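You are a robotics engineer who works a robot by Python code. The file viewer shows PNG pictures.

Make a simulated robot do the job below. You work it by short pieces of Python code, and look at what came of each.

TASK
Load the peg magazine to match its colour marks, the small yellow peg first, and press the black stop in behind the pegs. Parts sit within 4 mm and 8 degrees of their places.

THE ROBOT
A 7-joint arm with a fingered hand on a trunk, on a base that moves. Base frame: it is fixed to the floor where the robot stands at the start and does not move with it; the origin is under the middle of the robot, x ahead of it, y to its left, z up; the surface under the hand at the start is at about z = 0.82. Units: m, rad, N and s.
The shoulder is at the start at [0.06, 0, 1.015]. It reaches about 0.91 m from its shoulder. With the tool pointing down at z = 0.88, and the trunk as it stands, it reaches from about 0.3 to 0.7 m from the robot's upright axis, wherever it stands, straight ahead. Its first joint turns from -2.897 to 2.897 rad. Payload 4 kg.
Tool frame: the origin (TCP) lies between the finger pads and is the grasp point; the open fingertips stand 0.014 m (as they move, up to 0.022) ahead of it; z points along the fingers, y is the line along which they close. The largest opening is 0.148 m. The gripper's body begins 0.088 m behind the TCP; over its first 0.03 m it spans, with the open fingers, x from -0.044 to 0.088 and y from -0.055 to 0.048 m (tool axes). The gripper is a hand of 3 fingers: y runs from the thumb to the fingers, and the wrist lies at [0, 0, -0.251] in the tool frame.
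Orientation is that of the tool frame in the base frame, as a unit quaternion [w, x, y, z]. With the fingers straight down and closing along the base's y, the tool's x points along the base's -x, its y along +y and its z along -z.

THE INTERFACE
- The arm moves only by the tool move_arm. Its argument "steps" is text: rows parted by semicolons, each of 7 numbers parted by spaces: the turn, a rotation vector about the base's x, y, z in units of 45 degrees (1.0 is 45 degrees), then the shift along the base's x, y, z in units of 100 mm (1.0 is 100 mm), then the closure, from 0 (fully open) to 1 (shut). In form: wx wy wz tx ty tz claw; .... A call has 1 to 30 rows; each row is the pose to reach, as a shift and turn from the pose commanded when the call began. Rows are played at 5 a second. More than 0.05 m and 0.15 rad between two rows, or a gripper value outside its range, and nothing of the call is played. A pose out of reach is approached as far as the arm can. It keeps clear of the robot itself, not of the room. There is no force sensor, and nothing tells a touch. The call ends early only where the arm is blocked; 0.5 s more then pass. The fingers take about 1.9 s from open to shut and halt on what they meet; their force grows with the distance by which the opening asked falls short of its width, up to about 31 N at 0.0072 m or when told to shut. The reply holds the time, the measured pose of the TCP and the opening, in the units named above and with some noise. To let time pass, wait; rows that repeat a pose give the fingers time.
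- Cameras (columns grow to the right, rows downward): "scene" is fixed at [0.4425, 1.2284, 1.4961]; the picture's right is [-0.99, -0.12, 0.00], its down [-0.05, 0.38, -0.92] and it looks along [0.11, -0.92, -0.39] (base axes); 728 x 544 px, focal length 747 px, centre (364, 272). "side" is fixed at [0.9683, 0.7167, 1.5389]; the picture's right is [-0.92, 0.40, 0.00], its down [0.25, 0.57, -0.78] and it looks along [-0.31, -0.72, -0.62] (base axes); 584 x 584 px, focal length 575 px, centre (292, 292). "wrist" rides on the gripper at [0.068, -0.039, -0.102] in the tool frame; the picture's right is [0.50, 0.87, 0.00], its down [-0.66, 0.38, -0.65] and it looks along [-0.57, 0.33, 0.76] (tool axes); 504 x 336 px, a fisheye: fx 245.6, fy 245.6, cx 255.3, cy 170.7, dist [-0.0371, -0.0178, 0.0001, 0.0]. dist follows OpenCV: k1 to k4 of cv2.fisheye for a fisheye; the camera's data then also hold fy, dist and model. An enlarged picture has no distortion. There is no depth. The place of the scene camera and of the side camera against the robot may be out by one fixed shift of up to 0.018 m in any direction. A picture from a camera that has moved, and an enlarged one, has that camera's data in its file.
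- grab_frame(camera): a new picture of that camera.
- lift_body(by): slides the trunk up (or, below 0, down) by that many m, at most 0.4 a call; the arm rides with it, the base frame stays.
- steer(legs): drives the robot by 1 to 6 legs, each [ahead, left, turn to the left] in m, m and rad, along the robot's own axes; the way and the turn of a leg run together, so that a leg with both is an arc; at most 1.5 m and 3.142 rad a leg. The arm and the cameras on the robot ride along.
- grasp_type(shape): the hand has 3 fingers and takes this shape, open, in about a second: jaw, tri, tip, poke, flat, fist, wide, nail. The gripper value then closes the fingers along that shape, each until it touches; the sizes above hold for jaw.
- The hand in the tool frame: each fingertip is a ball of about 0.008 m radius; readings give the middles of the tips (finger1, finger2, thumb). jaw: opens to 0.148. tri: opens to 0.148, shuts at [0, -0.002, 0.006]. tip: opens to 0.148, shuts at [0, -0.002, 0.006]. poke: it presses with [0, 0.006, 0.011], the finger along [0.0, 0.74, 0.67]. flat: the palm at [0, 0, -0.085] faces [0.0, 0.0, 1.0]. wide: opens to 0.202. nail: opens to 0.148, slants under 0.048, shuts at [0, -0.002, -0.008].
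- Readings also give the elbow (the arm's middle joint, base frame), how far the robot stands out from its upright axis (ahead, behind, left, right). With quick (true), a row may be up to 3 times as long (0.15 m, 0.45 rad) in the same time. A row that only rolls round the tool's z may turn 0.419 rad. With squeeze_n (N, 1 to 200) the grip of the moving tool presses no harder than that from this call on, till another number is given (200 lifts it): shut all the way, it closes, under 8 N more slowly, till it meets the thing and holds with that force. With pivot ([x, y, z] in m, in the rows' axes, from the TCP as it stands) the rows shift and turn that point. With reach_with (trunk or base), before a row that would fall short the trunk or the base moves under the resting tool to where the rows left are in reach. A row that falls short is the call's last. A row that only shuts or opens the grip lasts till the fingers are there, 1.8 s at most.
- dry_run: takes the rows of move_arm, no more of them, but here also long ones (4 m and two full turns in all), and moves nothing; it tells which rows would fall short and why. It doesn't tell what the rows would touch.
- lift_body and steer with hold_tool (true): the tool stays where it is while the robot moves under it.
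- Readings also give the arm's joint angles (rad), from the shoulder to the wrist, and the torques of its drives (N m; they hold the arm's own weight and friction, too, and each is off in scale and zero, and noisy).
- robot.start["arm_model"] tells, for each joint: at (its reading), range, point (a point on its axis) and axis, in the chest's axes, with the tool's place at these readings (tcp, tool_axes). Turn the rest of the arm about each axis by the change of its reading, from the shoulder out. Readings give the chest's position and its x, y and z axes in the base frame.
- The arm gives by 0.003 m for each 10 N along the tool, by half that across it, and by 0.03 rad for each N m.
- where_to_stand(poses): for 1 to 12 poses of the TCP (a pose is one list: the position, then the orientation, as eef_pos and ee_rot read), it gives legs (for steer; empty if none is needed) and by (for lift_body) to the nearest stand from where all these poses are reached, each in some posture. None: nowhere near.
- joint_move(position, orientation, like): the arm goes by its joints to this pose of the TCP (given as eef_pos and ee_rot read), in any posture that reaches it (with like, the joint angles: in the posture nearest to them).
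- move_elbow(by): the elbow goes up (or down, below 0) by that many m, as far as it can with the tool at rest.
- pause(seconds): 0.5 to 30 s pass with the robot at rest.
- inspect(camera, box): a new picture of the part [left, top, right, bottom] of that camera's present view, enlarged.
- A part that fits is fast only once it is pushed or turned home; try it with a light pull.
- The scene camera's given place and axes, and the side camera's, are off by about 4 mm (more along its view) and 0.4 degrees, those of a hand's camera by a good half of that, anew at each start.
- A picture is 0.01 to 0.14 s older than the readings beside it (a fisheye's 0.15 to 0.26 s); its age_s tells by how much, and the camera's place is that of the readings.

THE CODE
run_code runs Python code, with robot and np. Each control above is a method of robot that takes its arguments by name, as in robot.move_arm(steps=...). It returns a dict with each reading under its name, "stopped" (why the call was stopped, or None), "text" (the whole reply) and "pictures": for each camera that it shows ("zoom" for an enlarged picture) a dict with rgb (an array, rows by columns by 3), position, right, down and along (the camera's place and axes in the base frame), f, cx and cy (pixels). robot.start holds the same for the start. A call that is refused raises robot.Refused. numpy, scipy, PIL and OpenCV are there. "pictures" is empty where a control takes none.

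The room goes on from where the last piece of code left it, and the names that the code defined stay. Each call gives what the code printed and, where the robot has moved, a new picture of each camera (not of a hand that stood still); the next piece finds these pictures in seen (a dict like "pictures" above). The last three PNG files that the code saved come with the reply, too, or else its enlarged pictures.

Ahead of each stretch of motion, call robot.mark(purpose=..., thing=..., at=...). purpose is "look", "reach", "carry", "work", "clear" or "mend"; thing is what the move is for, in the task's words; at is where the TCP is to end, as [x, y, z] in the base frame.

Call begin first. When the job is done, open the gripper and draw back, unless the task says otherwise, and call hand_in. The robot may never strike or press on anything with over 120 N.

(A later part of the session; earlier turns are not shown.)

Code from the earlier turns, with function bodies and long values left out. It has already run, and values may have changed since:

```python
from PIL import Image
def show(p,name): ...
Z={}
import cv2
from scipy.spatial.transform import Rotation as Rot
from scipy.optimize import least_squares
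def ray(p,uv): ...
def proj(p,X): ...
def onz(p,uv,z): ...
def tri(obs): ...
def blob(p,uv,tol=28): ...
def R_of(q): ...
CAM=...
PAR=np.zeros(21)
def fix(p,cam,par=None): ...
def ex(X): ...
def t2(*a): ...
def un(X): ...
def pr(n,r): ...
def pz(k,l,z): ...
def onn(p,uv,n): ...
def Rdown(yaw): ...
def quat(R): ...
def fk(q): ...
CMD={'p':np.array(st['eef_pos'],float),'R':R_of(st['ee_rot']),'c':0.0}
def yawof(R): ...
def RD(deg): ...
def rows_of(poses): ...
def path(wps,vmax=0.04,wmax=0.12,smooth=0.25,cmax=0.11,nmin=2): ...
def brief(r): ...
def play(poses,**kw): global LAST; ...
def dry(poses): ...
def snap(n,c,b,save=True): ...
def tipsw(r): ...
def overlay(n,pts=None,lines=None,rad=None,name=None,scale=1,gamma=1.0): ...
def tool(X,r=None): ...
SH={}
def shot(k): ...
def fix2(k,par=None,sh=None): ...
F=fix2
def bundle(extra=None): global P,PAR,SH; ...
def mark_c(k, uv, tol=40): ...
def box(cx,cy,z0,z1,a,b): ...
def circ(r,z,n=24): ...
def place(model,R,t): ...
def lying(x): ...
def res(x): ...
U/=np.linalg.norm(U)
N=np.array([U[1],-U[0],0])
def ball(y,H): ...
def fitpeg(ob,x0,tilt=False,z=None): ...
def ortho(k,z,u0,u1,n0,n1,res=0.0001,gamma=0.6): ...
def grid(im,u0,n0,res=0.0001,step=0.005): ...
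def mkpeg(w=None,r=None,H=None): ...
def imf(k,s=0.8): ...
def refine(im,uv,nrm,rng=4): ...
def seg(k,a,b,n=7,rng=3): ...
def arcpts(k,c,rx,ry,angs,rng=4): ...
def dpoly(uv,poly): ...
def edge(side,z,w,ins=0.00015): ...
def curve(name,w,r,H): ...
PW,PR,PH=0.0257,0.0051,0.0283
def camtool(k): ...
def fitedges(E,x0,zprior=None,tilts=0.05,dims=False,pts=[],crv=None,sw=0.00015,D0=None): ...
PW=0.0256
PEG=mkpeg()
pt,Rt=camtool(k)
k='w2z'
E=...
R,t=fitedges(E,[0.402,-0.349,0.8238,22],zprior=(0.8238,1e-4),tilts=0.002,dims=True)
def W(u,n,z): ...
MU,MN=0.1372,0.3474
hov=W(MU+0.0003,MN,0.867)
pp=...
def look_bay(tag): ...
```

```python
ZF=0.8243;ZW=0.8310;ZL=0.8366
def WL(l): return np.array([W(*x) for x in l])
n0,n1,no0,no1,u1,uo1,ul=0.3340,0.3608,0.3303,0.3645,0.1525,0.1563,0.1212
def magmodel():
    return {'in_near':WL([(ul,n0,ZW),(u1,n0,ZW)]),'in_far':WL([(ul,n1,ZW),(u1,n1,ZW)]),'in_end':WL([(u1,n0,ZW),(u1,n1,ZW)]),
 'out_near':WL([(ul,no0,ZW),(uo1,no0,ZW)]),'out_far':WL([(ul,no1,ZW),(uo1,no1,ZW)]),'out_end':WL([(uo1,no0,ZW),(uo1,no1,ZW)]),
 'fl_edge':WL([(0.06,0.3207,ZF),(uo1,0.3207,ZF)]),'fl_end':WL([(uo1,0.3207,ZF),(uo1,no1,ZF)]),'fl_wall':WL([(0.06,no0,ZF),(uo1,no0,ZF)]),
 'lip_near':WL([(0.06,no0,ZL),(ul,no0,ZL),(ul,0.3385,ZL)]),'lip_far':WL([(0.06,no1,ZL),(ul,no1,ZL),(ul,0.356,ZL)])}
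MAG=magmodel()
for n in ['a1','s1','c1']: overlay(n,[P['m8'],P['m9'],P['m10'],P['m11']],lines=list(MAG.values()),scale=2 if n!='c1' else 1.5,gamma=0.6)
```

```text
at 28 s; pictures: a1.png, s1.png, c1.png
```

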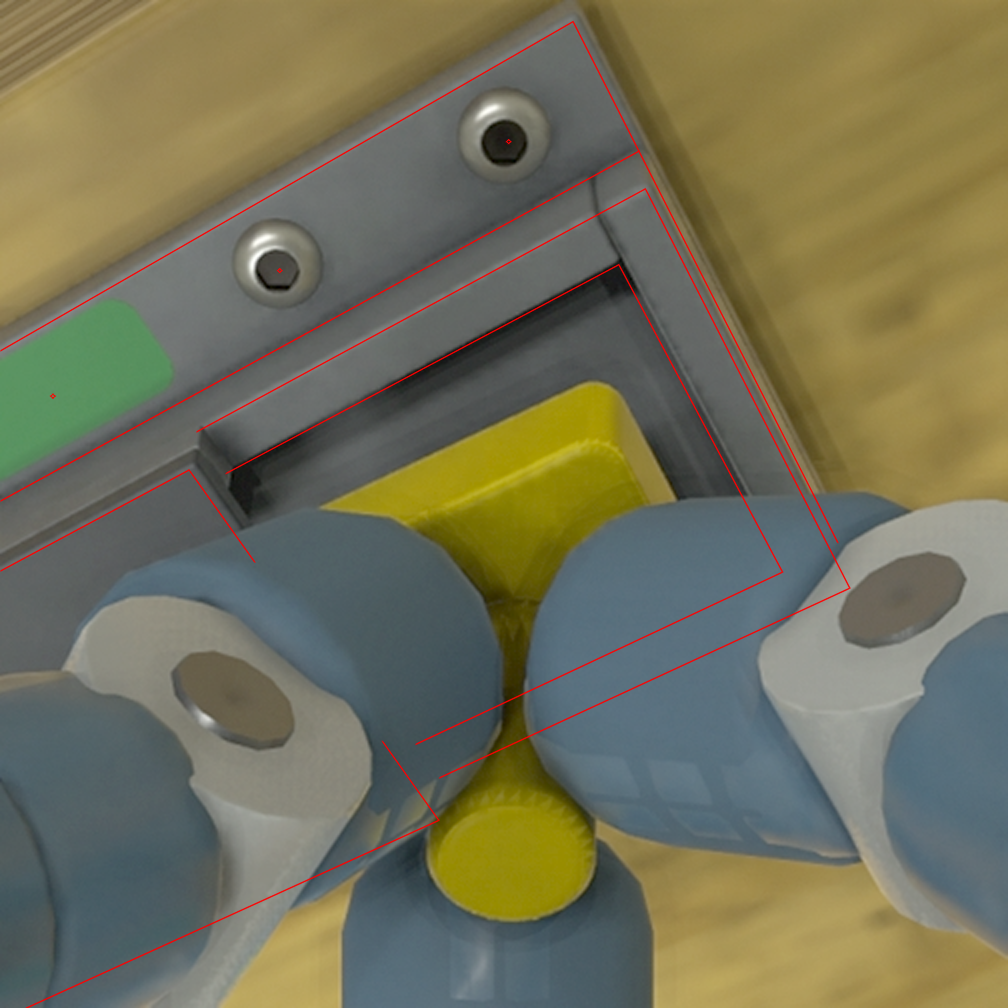

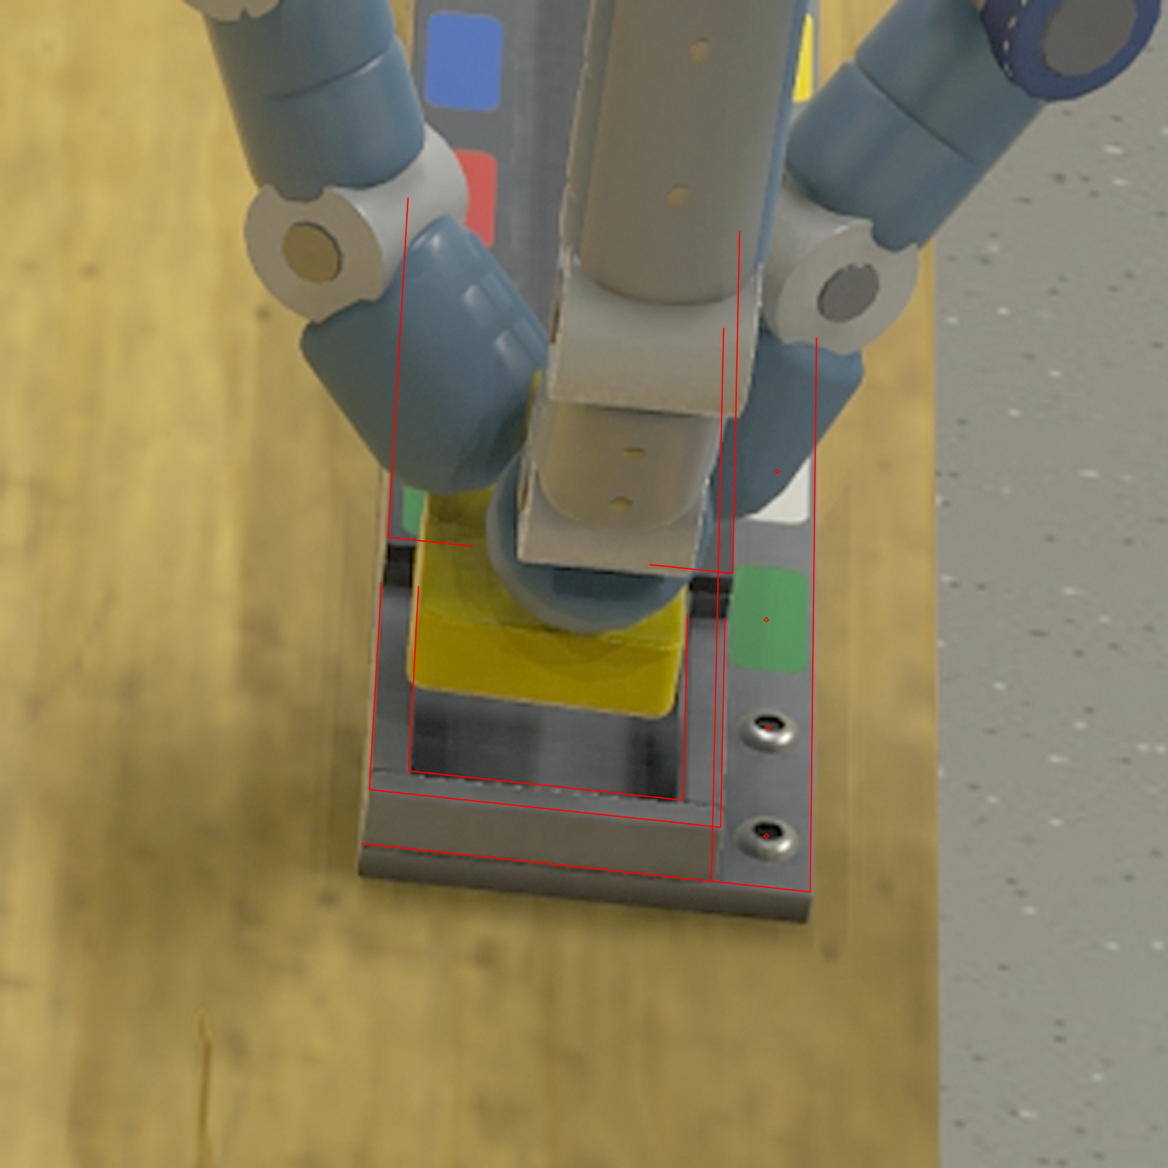

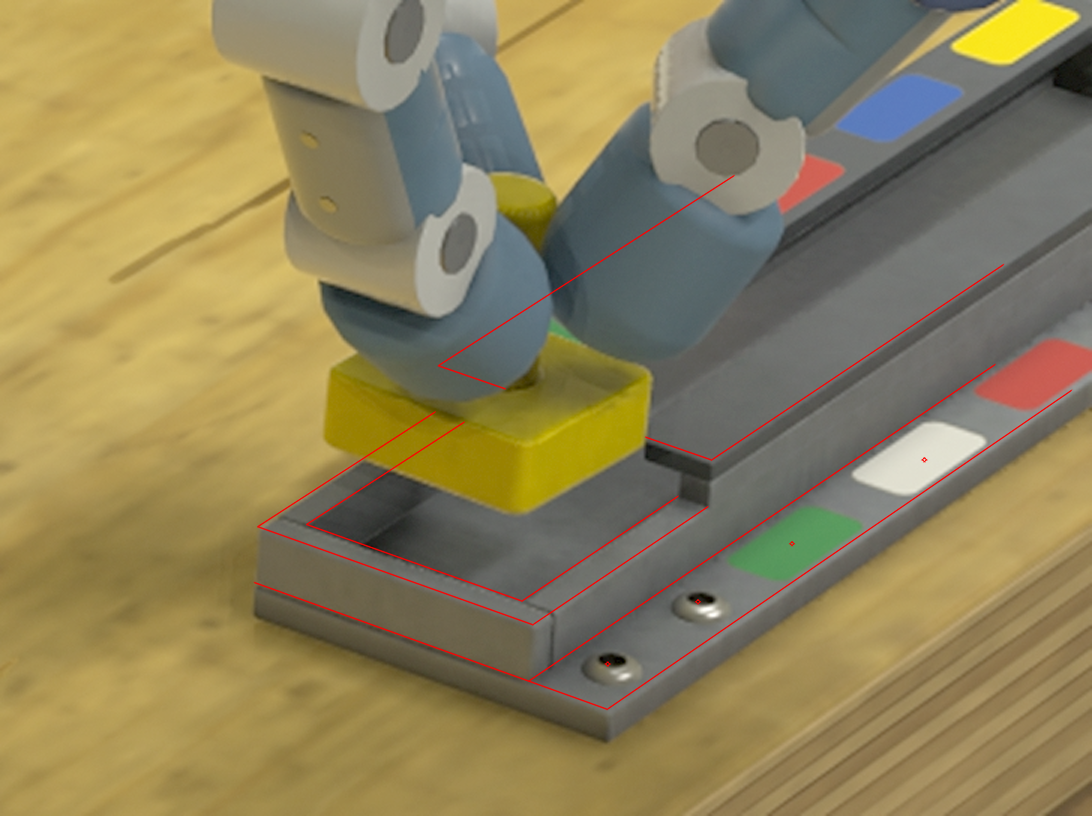

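```python
def rbox(a,b,z0,z1,rc,rb):
    out=[]
    for sx,sy,a0 in [(1,1,0),(-1,1,90),(-1,-1,180),(1,-1,270)]:
        for th in np.radians(a0+np.linspace(0,90,7)):
            for ph in np.radians([0,30,60,90]):
                r=rc-rb+rb*np.cos(ph)
                for z in (z0+rb-rb*np.sin(ph),z1-rb+rb*np.sin(ph)):
                    out.append([sx*(a/2-rc)+r*np.cos(th),sy*(b/2-rc)+r*np.sin(th),z])
    return np.array(out)
def rcyl(r,z0,z1,rb):
    return np.vstack([circ(r,z0,32)[:-1]]+[circ(r-rb+rb*np.cos(ph),z1-rb+rb*np.sin(ph),32)[:-1] for ph in np.radians([0,30,60,90])])
def pegparts(d): return {'b':rbox(d[0],d[0],0,d[3],0.0019,0.0005),'s':rcyl(d[1],d[3],d[2],0.001)}
PD=[0.0258,0.0052,0.0286,0.008]
def hull(p,V):
    uv=proj(p,V);i=cv2.convexHull(uv.astype(np.float32),returnPoints=False).ravel();i=np.append(i,i[0]);return uv[i],V[i]
def RTx(x): return (Rot.from_rotvec(x[4]*U+x[5]*N)*Rot.from_rotvec([0,0,x[3]])).as_matrix(),x[:3]
def fitsil(E,x0,parts=None,D0=None,dims=None,zprior=None,tilts=0.05,sg={'wrist':0.00015,'side':0.0002,'scene':0.0003},quiet=False):
    parts=parts or pegparts;D0=np.array(D0 if D0 is not None else PD);FF={e[0]:F(e[0]) for e in E};V0=parts(D0);nd=len(D0) if dims else 0
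    def res(x,split=False):
        R,t=RTx(x);V=parts(x[6:]) if dims else V0;r=[];H={}
        for k,nm,uv in E:
            p=FF[k];sc=p['f']/((t-p['position'])@p['along'])
            if (k,nm) not in H: H[k,nm]=hull(p,V[nm]@R.T+t)[0]
            r.append(dpoly(uv,H[k,nm])/sc/(1e-3 if split else sg[CAM[k]]))
        if split: return r
        r.append(x[4:6]/tilts)
        if dims: r.append((x[6:]-D0)/dims)
        if zprior: r.append([(x[2]-zprior[0])/zprior[1]])
        return np.concatenate(r)
    s=least_squares(res,list(x0[:6])+(list(D0) if dims else []),x_scale=[.001]*3+[.03]*3+[.001]*nd,diff_step=None)
    R,t=RTx(s.x)
    if not quiet:
        print('un mm',un(t)*1000,'yaw-mag %.2f'%(np.degrees(s.x[3]-np.arctan2(U[1],U[0]))),'tilt about u,n',np.degrees(s.x[4:6]),'dims',s.x[6:]*1000,'rms %.2f'%np.sqrt(np.mean(s.fun**2)))
        print('  res',[(e[0],e[1],round(float(r.mean()),2),round(float(r.std()),2)) for e,r in zip(E,res(s.x,True))])
    return s.x
def showfit(ks,x,E=(),parts=None,D=None,name='fit',extra=True):
    R,t=RTx(x);V=(parts or pegparts)(x[6:] if len(x)>6 else (D if D is not None else PD));ims=[]
    for k in ks:
        overlay(k,lines=[hull(F(k),v@R.T+t)[1] for v in V.values()]+([(l,(0,255,255)) for l in MAG.values()] if extra else []),scale=1.3,gamma=0.65,name='tmp')
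        im=np.array(Image.open('tmp.png'))
        for kk,nm,uv in E:
            if kk==k:
                for q in uv: cv2.circle(im,tuple(int(round((c+0.5)*1.3-0.5)) for c in q),1,(255,255,255),-1)
        h,w=im.shape[:2];ims.append(im[(h-650)//2:(h-650)//2+650,(w-650)//2:(w-650)//2+650])
    import os;os.remove('tmp.png')
    Image.fromarray(np.hstack(ims)).save(name+'.png')
# register this wrist shot on the magazine
def regshot(kz,obs):
    key=shot(kz)
    def res(x):
        r=[x/([.001]*3+[.002]*3)]
        for k,X,uv,s in obs: r.append((proj(fix2(k,PAR,{key:x}),X)[0]-uv)/s)
        return np.concatenate(r)
    s=least_squares(res,np.zeros(6),x_scale=0.001);SH[key]=s.x;print('shot corr',s.x*1000,'res',np.round(s.fun[6:],1))
def darkc(k,uv,r):
    im=imf(k,0.6).mean(2);u,v=int(round(uv[0])),int(round(uv[1]));w=im[v-r:v+r+1,u-r:u+r+1];yy,xx=np.mgrid[-r:r+1,-r:r+1]
    thr=(w[r-2:r+3,r-2:r+3].mean()+np.percentile(w,85))/2;n,l=cv2.connectedComponents(((w<thr)&(xx**2+yy**2<=r*r)).astype(np.uint8));m=l==l[r,r]
    return np.array([u+xx[m].mean(),v+yy[m].mean()])
snap('m1','wrist',[150,55,290,150],save=False)
obs=[('a1',P['m10'],darkc('a1',(139,135),15),1.0),('a1',P['m11'],darkc('a1',(252,71),15),1.0)]
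for m in (8,9):
    uv=proj(F('m1'),P['m%d'%m])[0];c,a=mark_c('m1',uv,35);print(uv,c,a);obs.append(('m1',P['m%d'%m],c,1.0))
print(obs[:2]);regshot('a1',obs)
E1=[('a1','b',seg('a1',(170,251),(288,193))),('a1','b',seg('a1',(312,202),(335,245),4)),('a1','s',arcpts('a1',(256,425),42,35,range(10,180,20),2)),
('s1','b',seg('s1',(214,345),(326,359))),('s1','b',seg('s1',(211,262),(204,332),6)),('s1','b',seg('s1',(344,300),(339,348),5)),
('c1','b',seg('c1',(224,299),(338,340))),('c1','b',seg('c1',(360,338),(424,298),5)),('c1','b',seg('c1',(218,255),(216,290),3)),('c1','b',seg('c1',(434,255),(432,285),3)),('c1','b',seg('c1',(385,228),(425,241),3)),('c1','s',seg('c1',(338,116),(355,118),3)),('c1','s',seg('c1',(371,132),(371,138),2))]
x0=list(W(MU,MN,0.839))+[np.arctan2(U[1],U[0]),0,0]
x=fitsil(E1,x0);xd=fitsil(E1,x,dims=0.0005)
showfit(['a1','s1','c1'],xd,E1)
```

```text
[136.027  347.6213] [137.001  347.5823] 2109
[236.002  295.9102] [235.445  294.5937] 3165
[('a1', array([ 0.3438, -0.0685,  0.8252]), array([140.6685, 136.6505]), 1.0), ('a1', array([ 0.3537, -0.0534,  0.8252]), array([251.9774,  71.4434]), 1.0)]
shot corr [-0.1004  0.4438  0.7714 -0.08    0.1795  0.2238] res [-1.5 -1.1  1.   0.1 -0.2 -0.   0.9  1.6]
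un mm [137.0958 348.9721 838.4958] yaw-mag -0.74 tilt about u,n [1.9932 3.983 ] dims [] rms 1.82
  res [('a1', 'b', 0.1, 0.04), ('a1', 'b', -0.1, 0.04), ('a1', 's', -0.26, 0.1), ('s1', 'b', -0.56, 0.34), ('s1', 'b', -0.03, 0.08), ('s1', 'b', -0.36, 0.16), ('c1', 'b', -0.34, 0.33), ('c1', 'b', -0.4, 0.15), ('c1', 'b', 0.17, 0.02), ('c1', 'b', -0.16, 0.03), ('c1', 'b', -0.62, 0.26), ('c1', 's', -0.91, 0.03), ('c1', 's', -0.74, 0.1)]
un mm [137.1355 349.1697 838.3425] yaw-mag -0.52 tilt about u,n [-0.4122  2.9883] dims [25.7047  5.355  29.9762  8.9491] rms 0.95
  res [('a1', 'b', 0.21, 0.04), ('a1', 'b', 0.02, 0.03), ('a1', 's', -0.02, 0.08), ('s1', 'b', -0.25, 0.1), ('s1', 'b', 0.07, 0.07), ('s1', 'b', -0.33, 0.05), ('c1', 'b', 0.0, 0.08), ('c1', 'b', -0.06, 0.04), ('c1', 'b', 0.17, 0.05), ('c1', 'b', -0.3, 0.04), ('c1', 'b', -0.06, 0.18), ('c1', 's', 0.1, 0.03), ('c1', 's', 0.12, 0.01)]
at 28 s; pictures: fit.png
```

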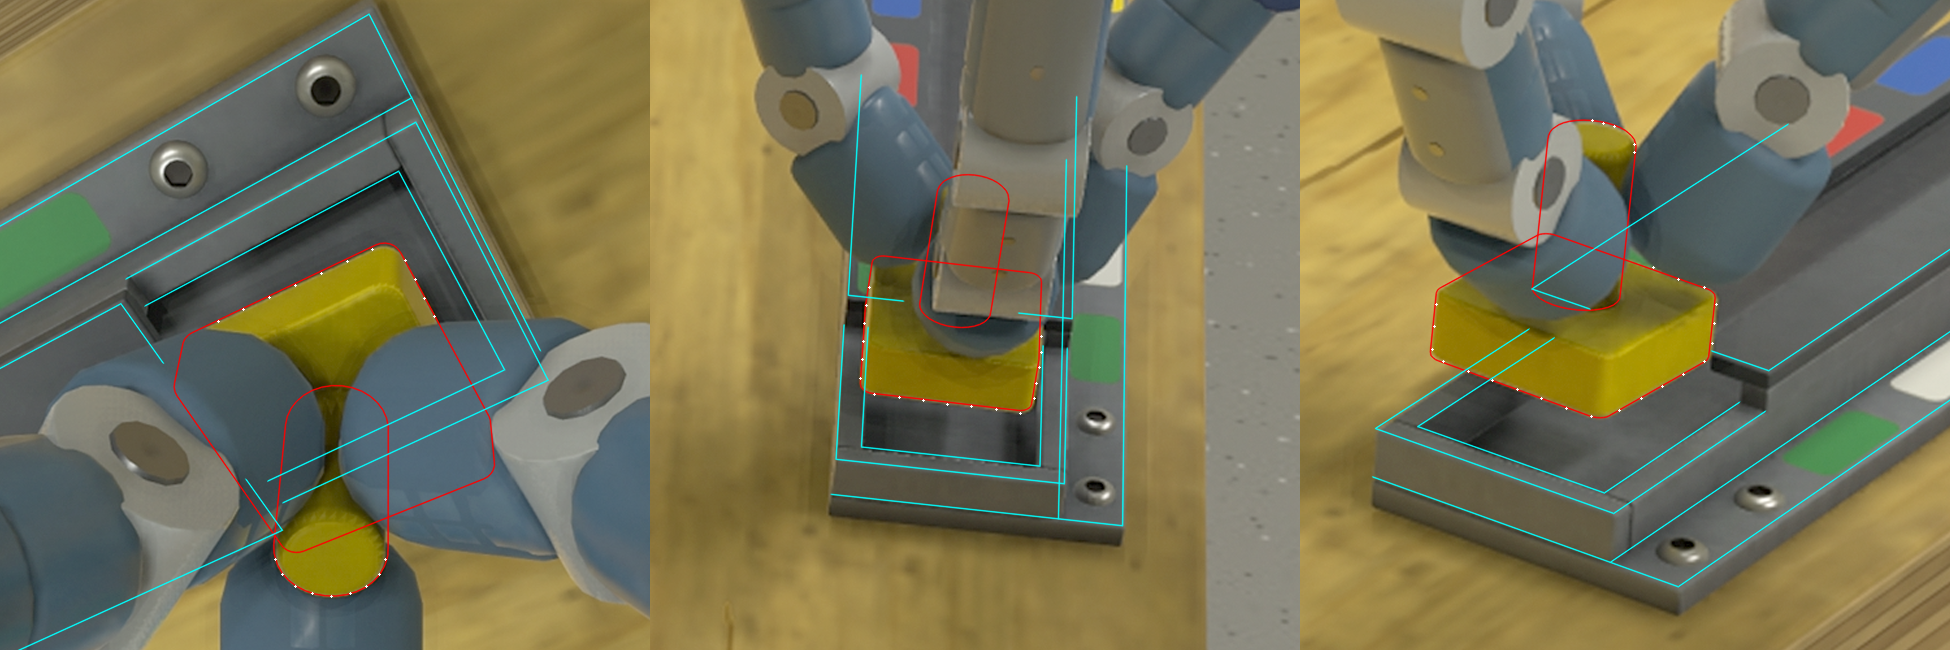

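```python
PD=[0.0257,0.0053,0.0297,0.0088]
MN=0.3475;MU=0.1370;MYAW=np.arctan2(U[1],U[0])
x=fitsil(E1,xd[:6])
def goal(x,u,n,z,gain=1.0):
    """tool command that takes the fitted object pose x to (u,n,z), square and level"""
    R,t=RTx(x);dR=Rot.from_rotvec(gain*(Rot.from_rotvec([0,0,MYAW])*Rot.from_matrix(R).inv()).as_rotvec()).as_matrix()
    return W(u,n,z)+dR@(CMD['p']-t),dR@CMD['R']
def track(E,x,tag,dt,dR=np.eye(3),rng=6,parts=None,D=None):
    """re-find the same outline points in the new pictures"""
    parts=parts or pegparts;V=parts(D if D is not None else PD);R,t=RTx(x);R2=dR@R;t2_=t+dt;out=[]
    for k,nm,uv in E:
        k2=k[0]+tag;h,X=hull(F(k),V[nm]@R.T+t);im=imf(k2);pts=[]
        for q in uv:
            d=h[1:]-h[:-1];s=np.clip(((q-h[:-1])*d).sum(1)/(d*d).sum(1),0,1);j=np.argmin(np.linalg.norm(h[:-1]+s[:,None]*d-q,axis=1))
            A=((X[j:j+2]-t)@R)@R2.T+t2_;a=proj(F(k2),A);e=(a[1]-a[0]);e/=np.linalg.norm(e)
            pts.append(refine(im,a[0]+s[j]*(a[1]-a[0]),np.array([-e[1],e[0]]),rng)[0])
        out.append((k2,nm,np.array(pts)))
    return out
def autoreg(tag):
    a='a'+tag;m='m'+tag;snap(m,'wrist',[150,55,290,150],save=False)
    im=imf(a,3).mean(2);obs=[]
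    for nm in ('m10','m11'):
        uv=proj(F(a),P[nm])[0];u,v=int(uv[0]),int(uv[1]);r=14
        if not(r+16<u<504-r-16 and r+16<v<504-r-16): continue
        g=cv2.GaussianBlur(im,(0,0),9)-im;w=g[v-r:v+r+1,u-r:u+r+1];j=np.unravel_index(np.argmax(w),w.shape)
        obs.append((a,P[nm],darkc(a,(u-r+j[1],v-r+j[0]),15),1.0))
    for i in (8,9):
        uv=proj(F(m),P['m%d'%i])[0];c,ar=mark_c(m,uv,35)
        if np.linalg.norm(c-uv)<12: obs.append((m,P['m%d'%i],c,1.0))
    regshot(a,obs)
pg,Rg=goal(x,MU,MN,0.8326,0.85)
print(un(pg)-un(CMD['p']))
pp=path([(pg+[0,0,0.002],Rg,1),(pg,Rg,1)],vmax=0.003,wmax=0.025,smooth=0.12)
r=play(pp);look_bay('2');autoreg('2')
E2=track(E1,x,'2',W(MU,MN,0.8326)-x[:3],Rg@pp[0][1].T);x2=fitsil(E2,x);showfit(['a2','s2','c2'],x2,E2)
```

```text
un mm [137.1522 349.1225 838.3586] yaw-mag -0.52 tilt about u,n [0.1499 3.29  ] dims [] rms 0.98
  res [('a1', 'b', 0.18, 0.02), ('a1', 'b', -0.0, 0.03), ('a1', 's', -0.07, 0.07), ('s1', 'b', -0.31, 0.16), ('s1', 'b', 0.03, 0.08), ('s1', 'b', -0.34, 0.07), ('c1', 'b', -0.07, 0.14), ('c1', 'b', -0.13, 0.06), ('c1', 'b', 0.15, 0.03), ('c1', 'b', -0.3, 0.02), ('c1', 'b', -0.16, 0.19), ('c1', 's', -0.12, 0.03), ('c1', 's', -0.1, 0.01)]
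[ 0.0012 -0.0017 -0.0058]
t 29.0 stopped None pos [ 0.3653 -0.0728  0.8621] un [0.1392 0.3455 0.8621] err mm [0.0829 0.4854 0.9137] yaw -1.89 z [-0.0205 -0.0421 -0.9989] w 0.0046
 tips [[0.0094, 0.0059, 0.0058], [-0.0112, 0.0073, 0.0064], [0.0, -0.0097, 0.006]] 
 q [-0.922, 0.414, -1.274, 2.318, 0.511, 0.771, -0.679] tau [-0.22, -6.39, -1.89, -4.28, -0.07, 0.03, 0.01] chest [0.0002, 0.0017, 1.015] robot [-0.0013, -0.0011, -0.003]
shot corr [ 0.9868 -0.0211  2.2944  0.1642 -0.018  -2.3606] res [ 0.8 -0.5  0.7  0.9 -1.9 -1.4 -0.4  1.2]
un mm [137.7869 348.0772 832.4466] yaw-mag 0.71 tilt about u,n [0.1582 1.6053] dims [] rms 1.39
  res [('a2', 'b', 0.31, 0.06), ('a2', 'b', 0.04, 0.06), ('a2', 's', -0.03, 0.2), ('s2', 'b', -0.21, 0.17), ('s2', 'b', 0.06, 0.07), ('s2', 'b', -0.44, 0.17), ('c2', 'b', -0.27, 0.21), ('c2', 'b', -0.36, 0.16), ('c2', 'b', 0.38, 0.08), ('c2', 'b', -0.49, 0.02), ('c2', 'b', 0.2, 0.19), ('c2', 's', -0.05, 0.36), ('c2', 's', 0.03, 0.02)]
at 29 s; pictures: scene, wrist, side, s2.png, c2.png, fit.png
```

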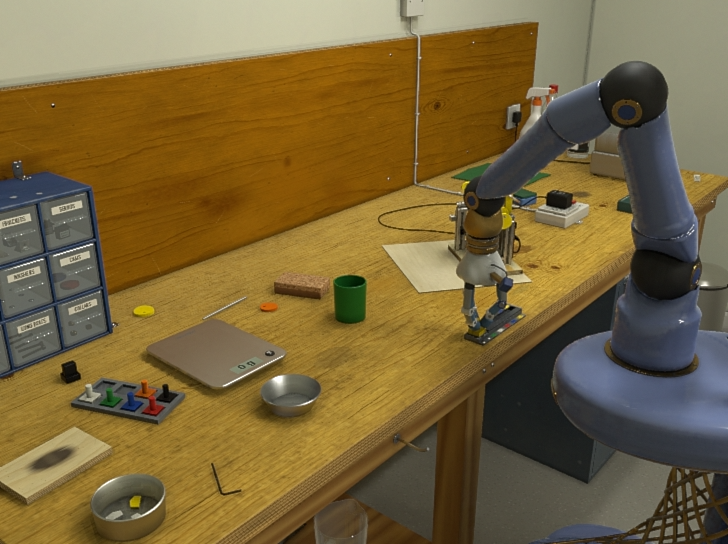

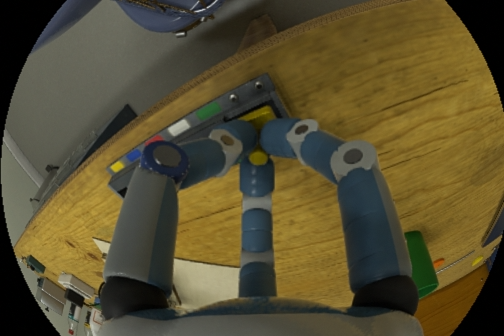

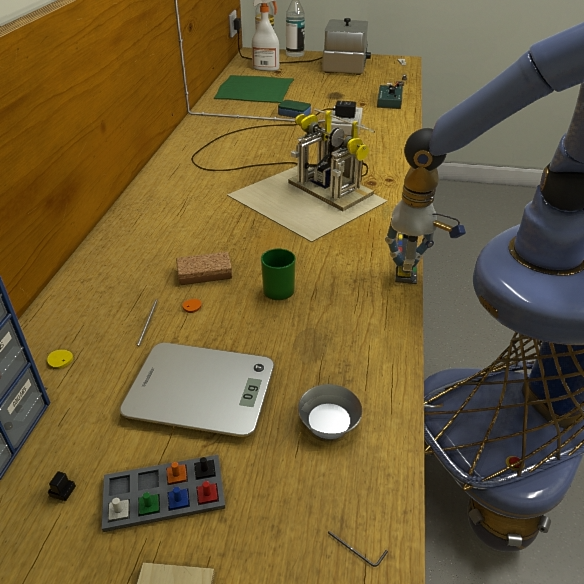

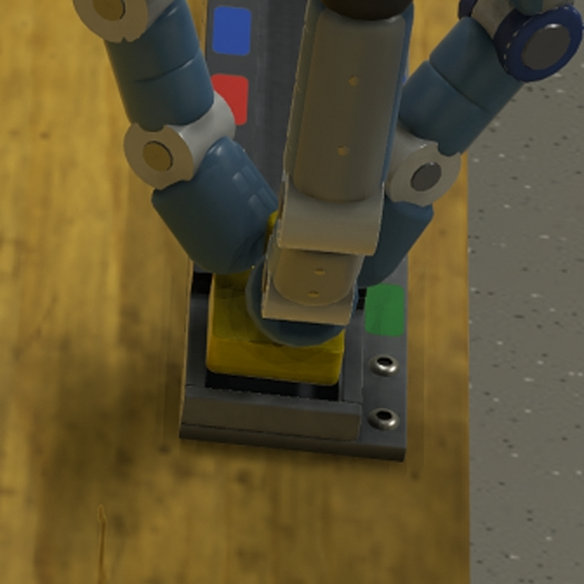

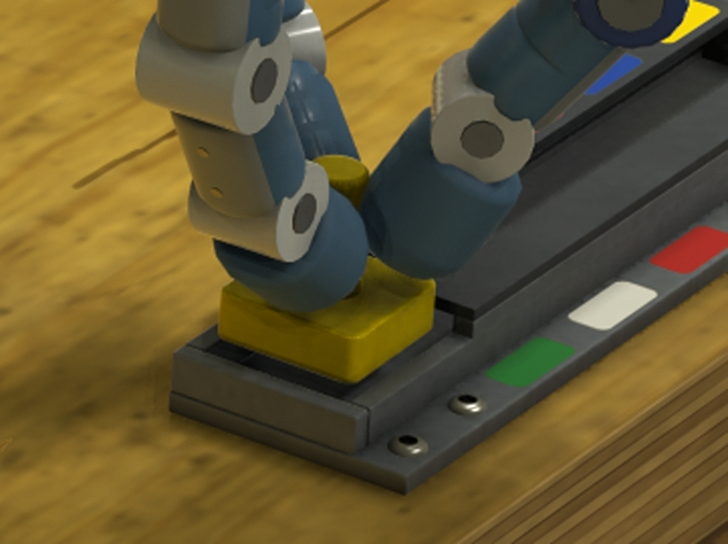

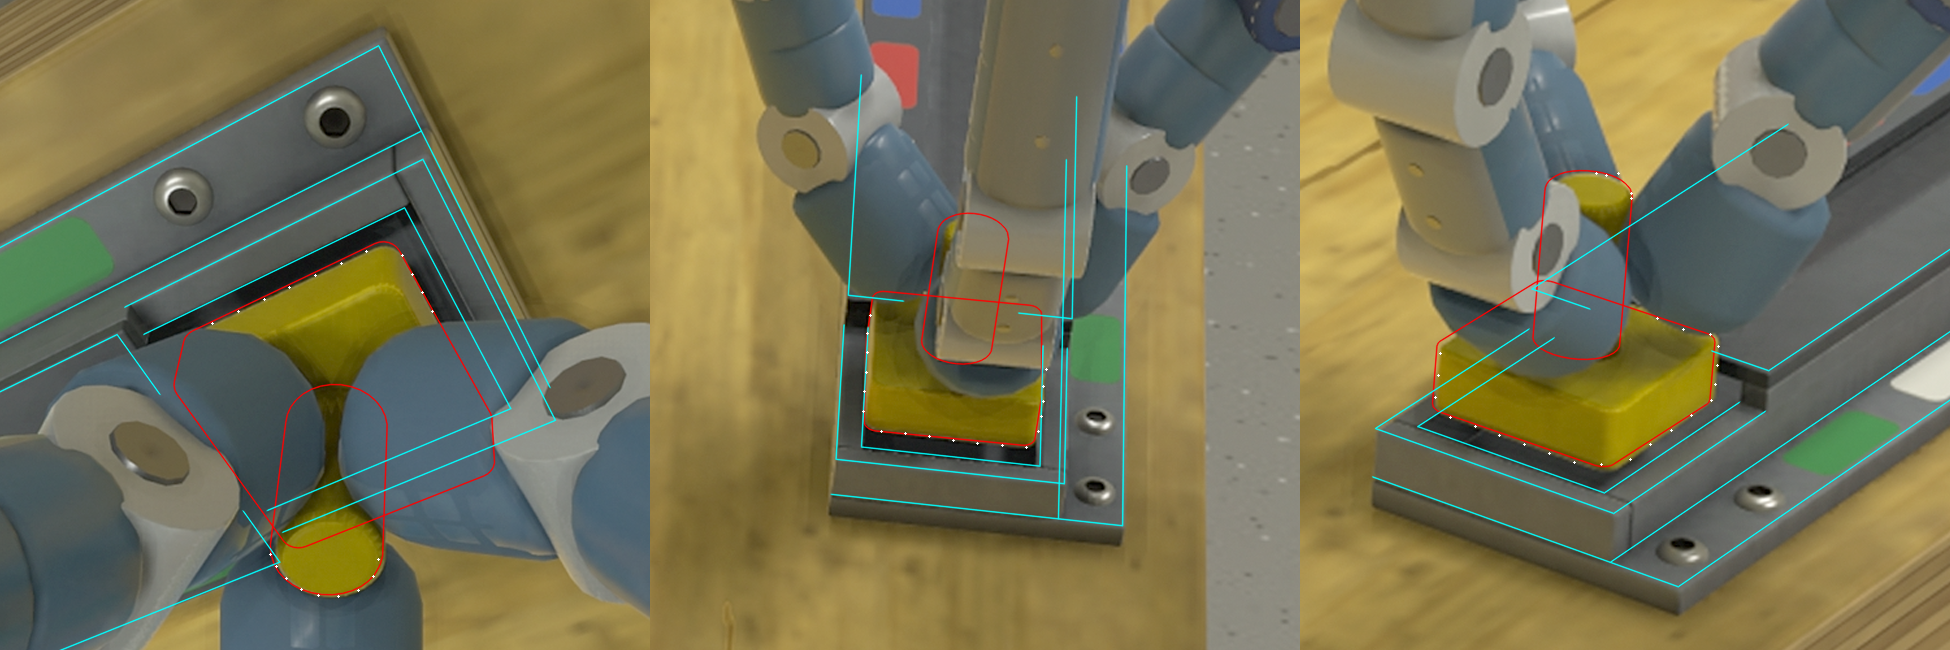

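```python
p0=CMD['p'].copy();Rg=CMD['R']
r=play([(p0+W(-0.0002,-0.0001,-d),Rg,1) for d in (0.001,0.0022,0.0034,0.0044,0.005,0.005)]);look_bay('3');autoreg('3')
E3=track(E1,x,'3',W(MU+0.0003,MN,0.8275)-x[:3],Rot.from_rotvec(-0.045*N).as_matrix());x3=fitsil([e for i,e in enumerate(E3) if i not in (0,3,6,7)],x);showfit(['a3','s3','c3'],x3,E3)
```

```text
t 30.4 stopped None pos [ 0.3653 -0.0729  0.8566] un [0.1391 0.3456 0.8566] err mm [0.2761 0.4979 0.4137] yaw -1.89 z [-0.0191 -0.0407 -0.999 ] w 0.0047
 tips [[0.0097, 0.006, 0.0064], [-0.0112, 0.0073, 0.0064], [0.0, -0.0097, 0.006]] 
 q [-0.904, 0.421, -1.255, 2.321, 0.524, 0.761, -0.689] tau [-0.06, -6.7, -2.05, -4.41, -0.06, 0.07, 0.03] chest [0.0003, 0.0017, 1.015] robot [-0.0013, -0.0011, -0.003]
shot corr [ 0.1729  0.021   0.9866  0.2204 -0.0557 -1.6338] res [ 0.5 -0.8  0.3  0.9 -1.2 -1.1 -0.1  1. ]
un mm [138.2976 347.3823 828.0922] yaw-mag 0.73 tilt about u,n [0.5489 1.8315] dims [] rms 1.74
  res [('a3', 'b', -0.05, 0.03), ('a3', 's', -0.05, 0.45), ('s3', 'b', -0.14, 0.23), ('s3', 'b', -0.03, 0.13), ('c3', 'b', 0.37, 0.34), ('c3', 'b', -0.2, 0.05), ('c3', 'b', -0.11, 0.32), ('c3', 's', -0.24, 0.24), ('c3', 's', 0.55, 0.0)]
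at 30 s; pictures: scene, wrist, side, s3.png, c3.png, fit.png
```

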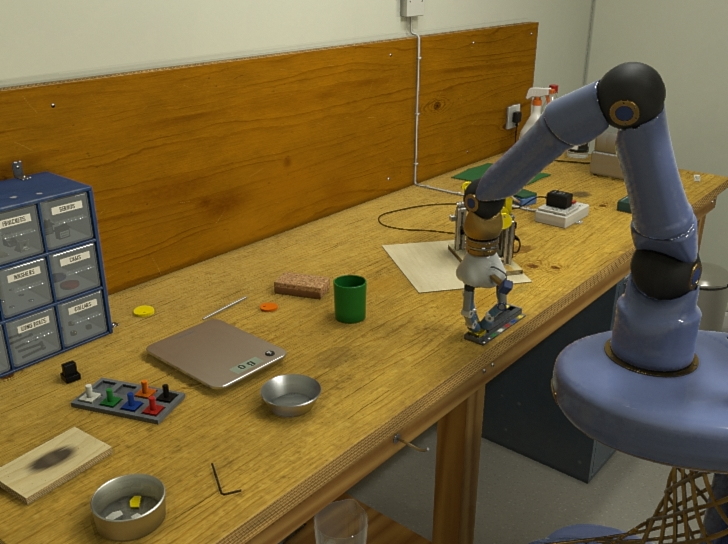

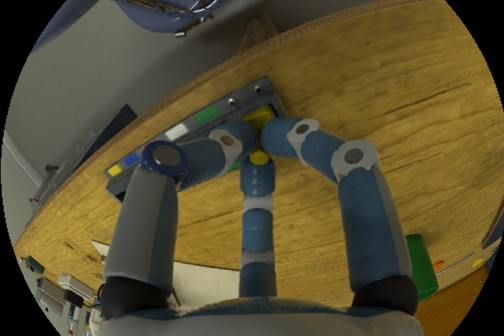

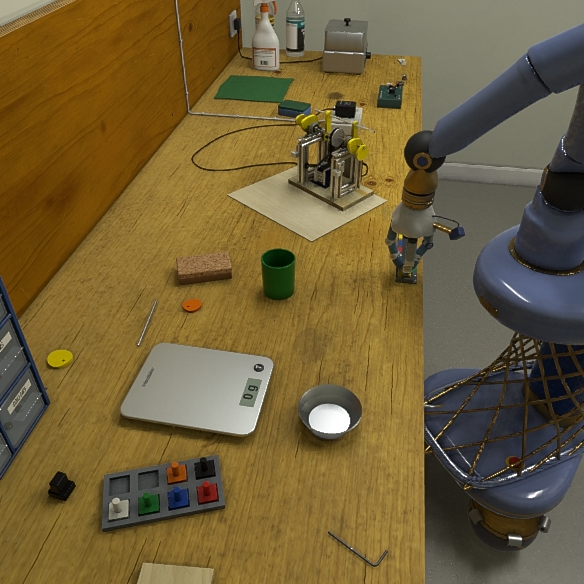

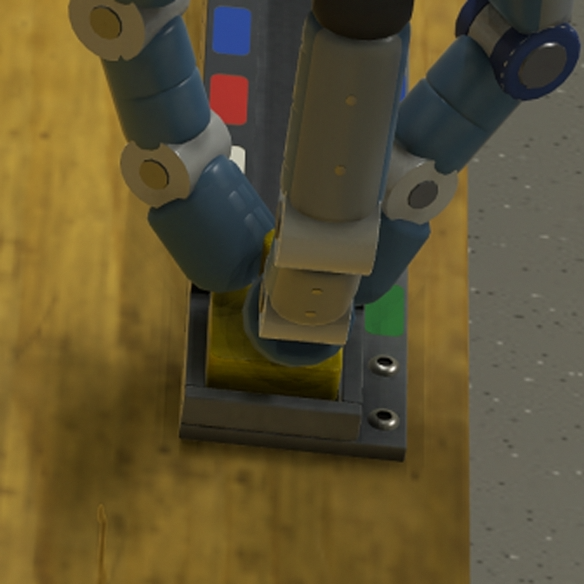

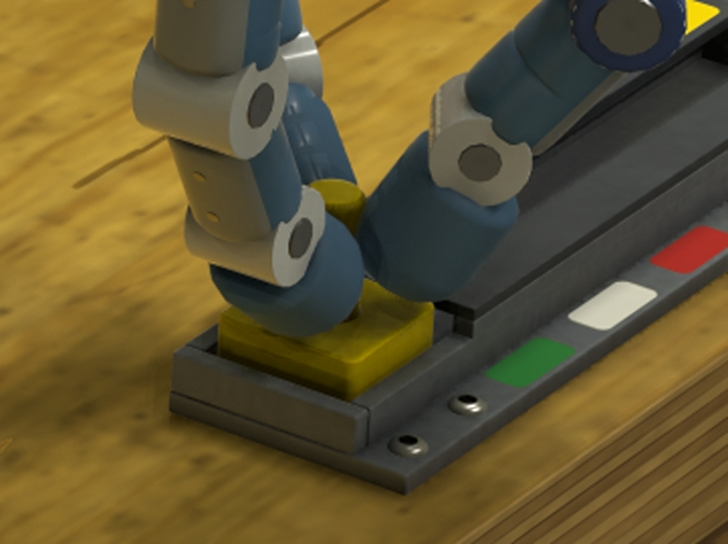

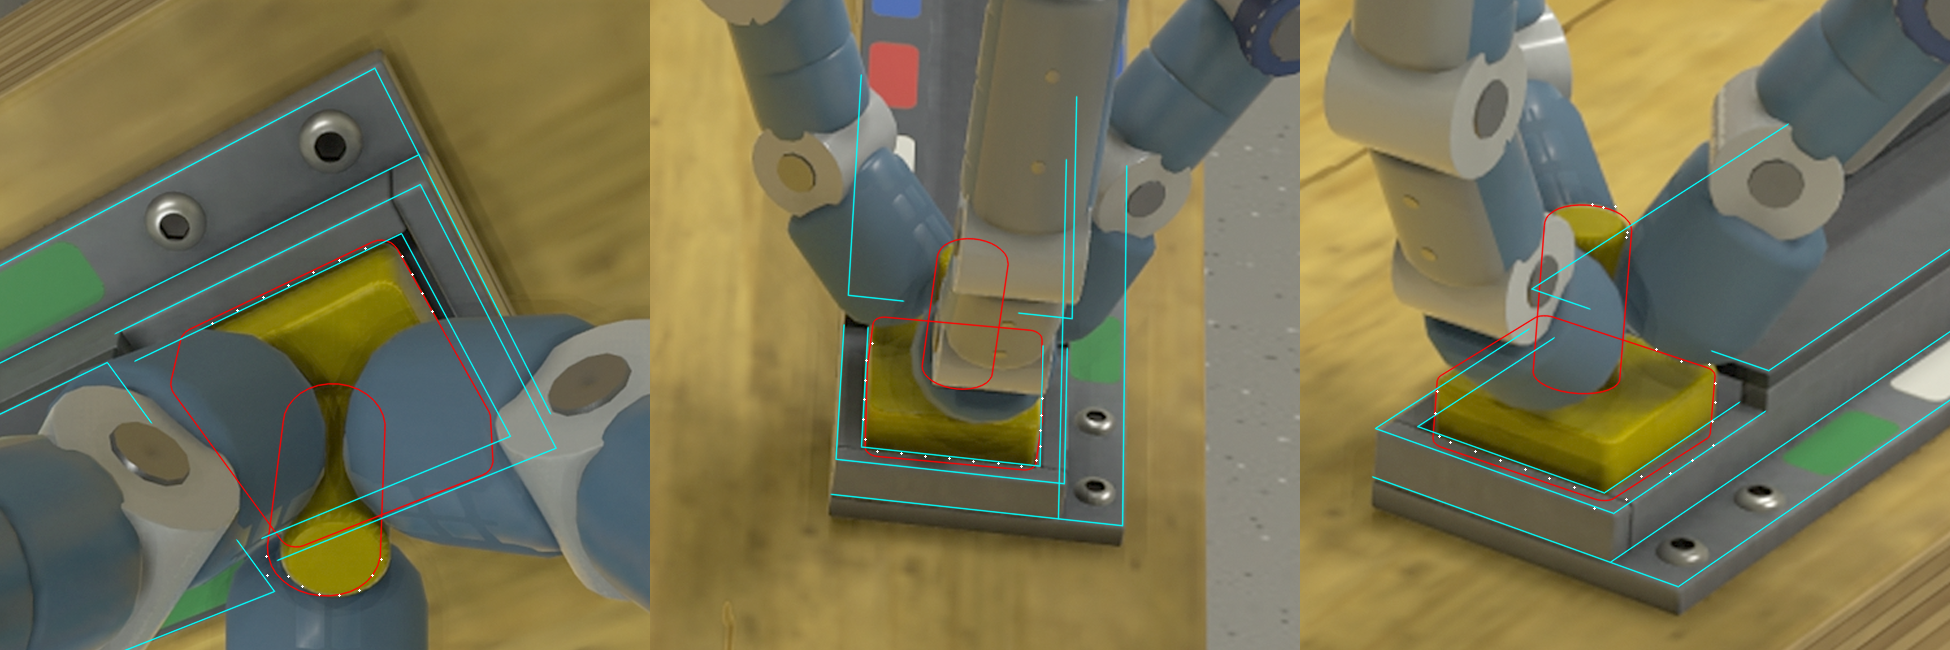

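```python
robot.mark(purpose='work',thing='small yellow peg',at=list(W(0.008,0.3457,0.853)))
p0=CMD['p'].copy()
r=play([(p0+W(-du,0,-d),Rg,1) for du,d in ((0,0.0015),(0.0003,0.003),(0.001,0.0036),(0.003,0.0036),(0.0055,0.0036),(0.008,0.0036),(0.011,0.0036),(0.014,0.0036))]);look_bay('4')
```

```text
t 32.5 stopped None pos [ 0.3581 -0.0861  0.8523] un [0.1241 0.3468 0.8523] err mm [ 0.7445 -0.989  -0.2863] yaw -1.89 z [-0.0191 -0.0407 -0.999 ] w 0.0056
 tips [[0.01, 0.005, 0.0049], [-0.0112, 0.0073, 0.0064], [0.0, -0.0097, 0.006]] 
 q [-0.852, 0.412, -1.239, 2.342, 0.525, 0.737, -0.735] tau [-0.32, -5.81, -1.84, -4.27, -0.13, -0.1, 0.04] chest [0.0001, 0.0018, 1.015] robot [-0.0013, -0.0011, -0.003]
at 32 s; pictures: scene, wrist, side, a4.png, s4.png, c4.png
```

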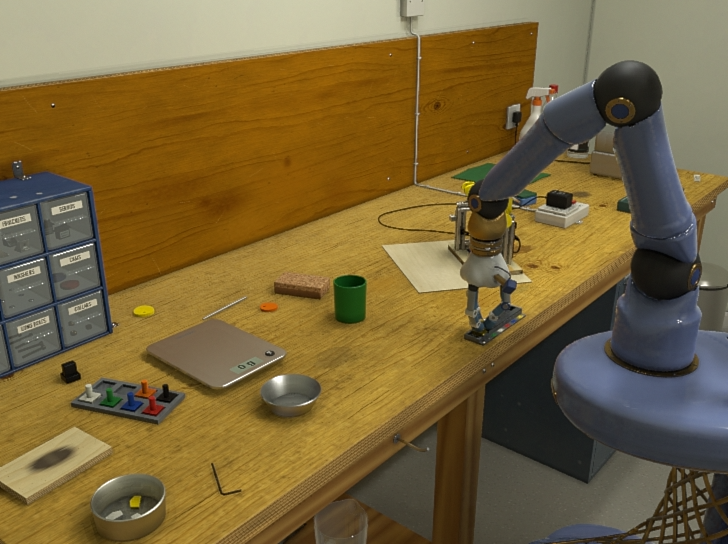

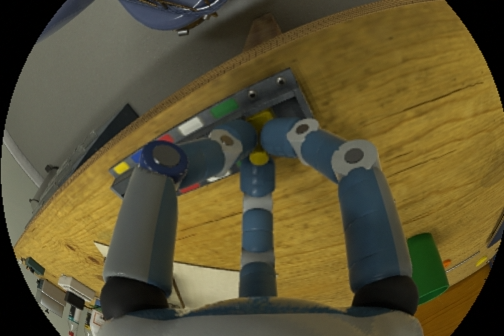

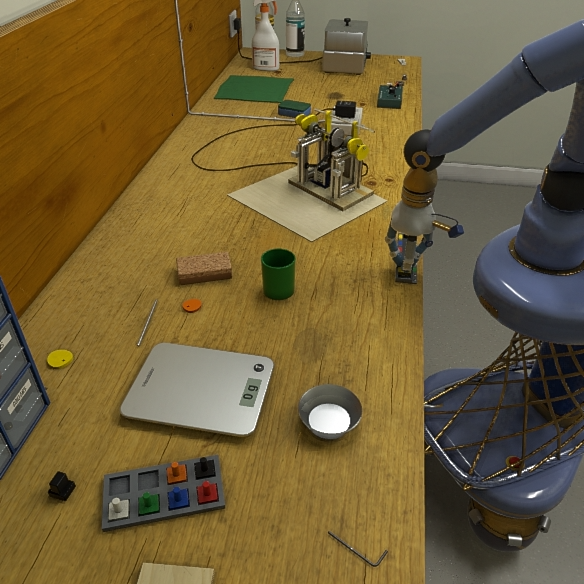

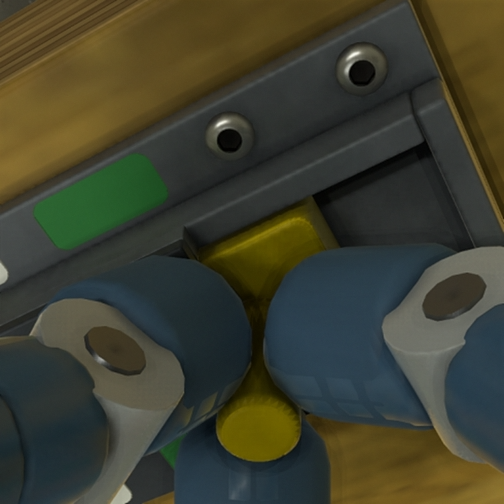

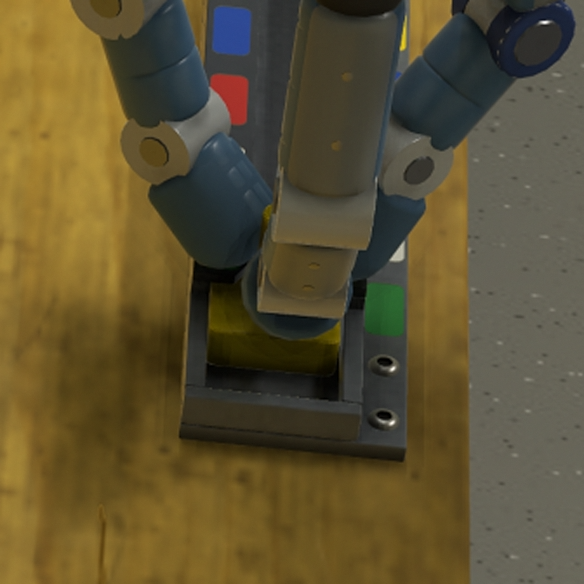

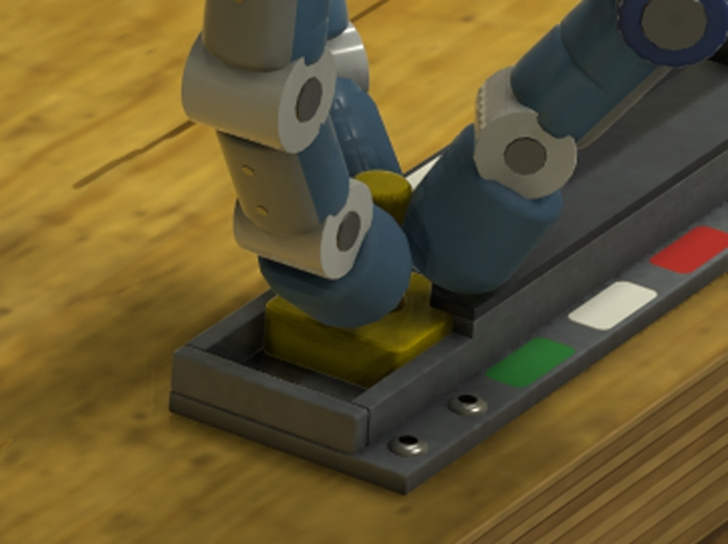

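```python
p0=CMD['p'].copy()
pp=path([(p0+W(-0.02,-0.0004,0.0003),Rg,1,0.008),(p0+W(-0.108,-0.0004,0.0003),Rg,1,0.012),(p0+W(-0.1168,-0.0004,0.0003),Rg,1,0.004)])
r=play(pp)
snap('a5','wrist',[180,60,320,200]);snap('s5','side',[375,205,440,270]);snap('c5','scene',[475,280,540,330])
```

```text
t 35.8 stopped None pos [ 0.2938 -0.1817  0.8521] un [0.0089 0.3453 0.8521] err mm [ 0.7554  0.9123 -0.7863] yaw -1.89 z [-0.0191 -0.0407 -0.999 ] w 0.0055
 tips [[0.0078, 0.0062, 0.0055], [-0.0112, 0.0073, 0.0064], [0.0, -0.0097, 0.006]] 
 q [-0.534, 0.33, -1.274, 2.403, 0.442, 0.674, -1.042] tau [-0.2, -5.16, -1.41, -2.98, -0.28, 0.41, 0.03] chest [0.0003, 0.0017, 1.0145] robot [-0.0013, -0.0011, -0.003]
at 36 s; pictures: scene, wrist, side, a5.png, s5.png, c5.png
```

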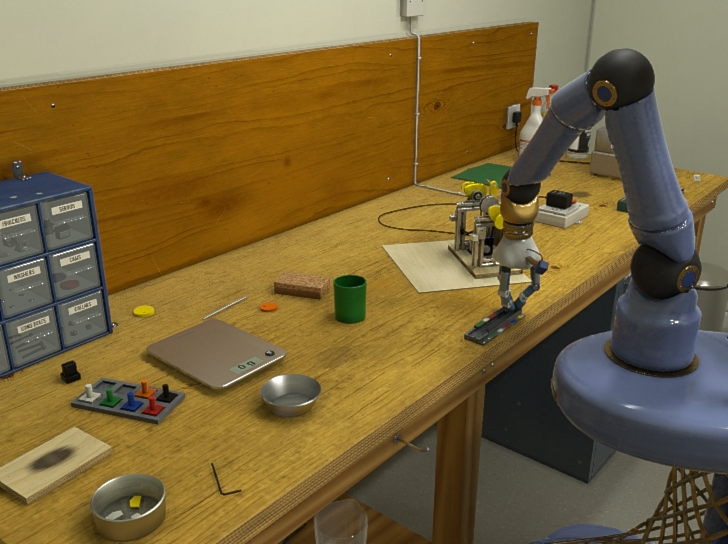

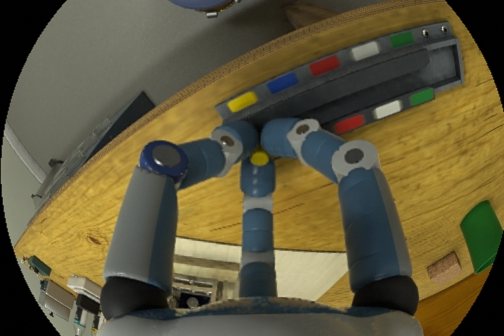

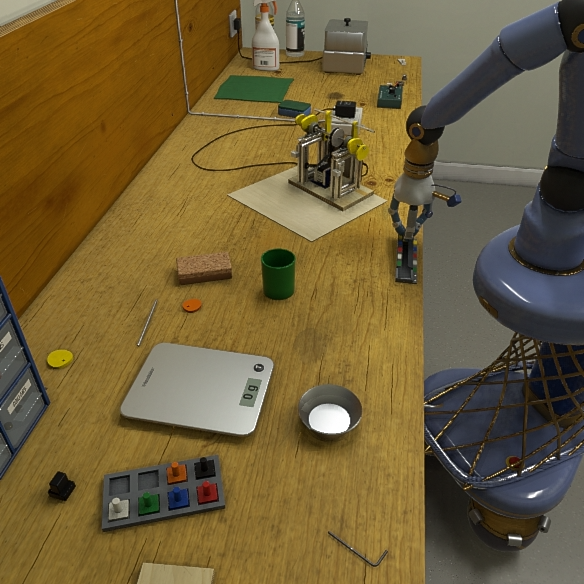

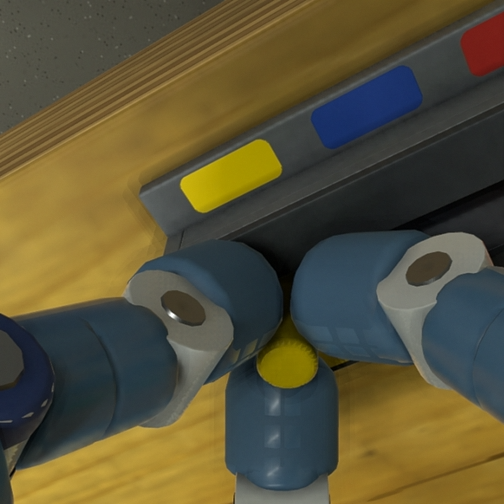

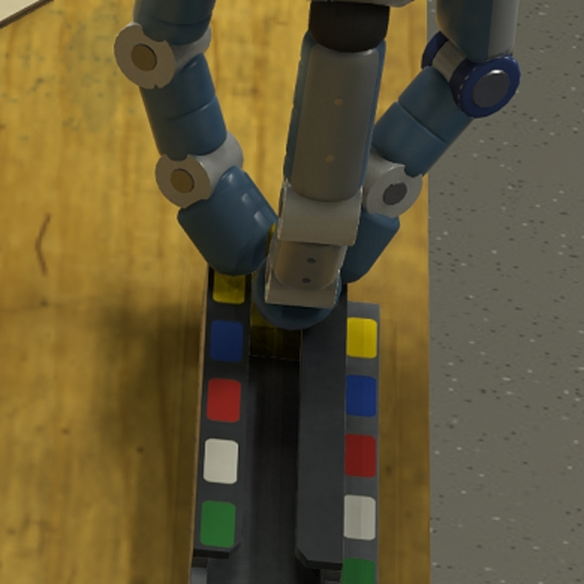

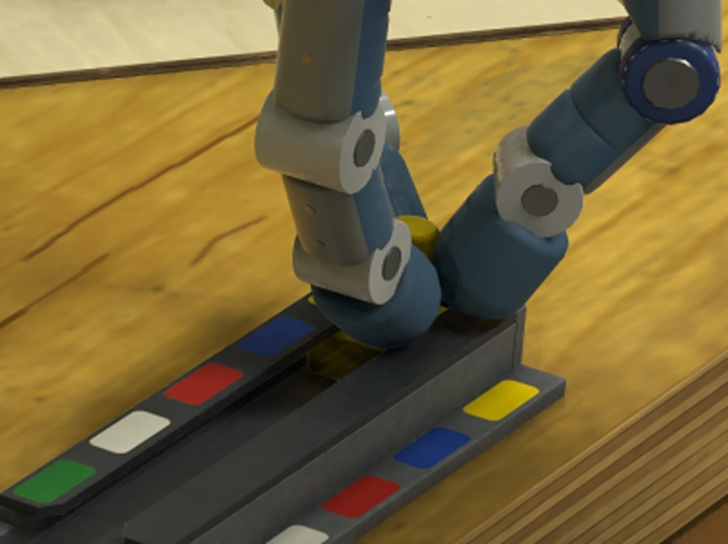

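```python
print('rear bottom edge',un(onz(F('s5'),(275,358),ZF)),'stem top',un(tri([(F('c5'),(414,228)),(F('a5'),(288,364))])[0]))
print('easel foot',un(onz(F('s_wrist'),(346,168),0)),un(onz(F('s_wrist'),(472,152),0)),'wall',un(onz(F('s_wrist'),(345,214),0)))
# floor map from the start wrist picture
im=ortho('s_wrist',0.0,-0.5,2.0,-1.0,0.6,res=0.003,gamma=0.8);im=grid(im,-0.5,-1.0,res=0.003,step=0.2)
cv2.circle(im,(int(1.12/.003),int(1.055/.003)),int(.35/.003),(255,0,0),1)
Image.fromarray(im).save('floor.png')
```

```text
rear bottom edge [0.02   0.3464 0.8243] stem top [0.0071 0.347  0.854 ]
easel foot [1.0796 0.1878 0.    ] [ 1.5057 -1.0941  0.    ] wall [1.5871 0.2988 0.    ]
at 36 s; pictures: floor.png
```

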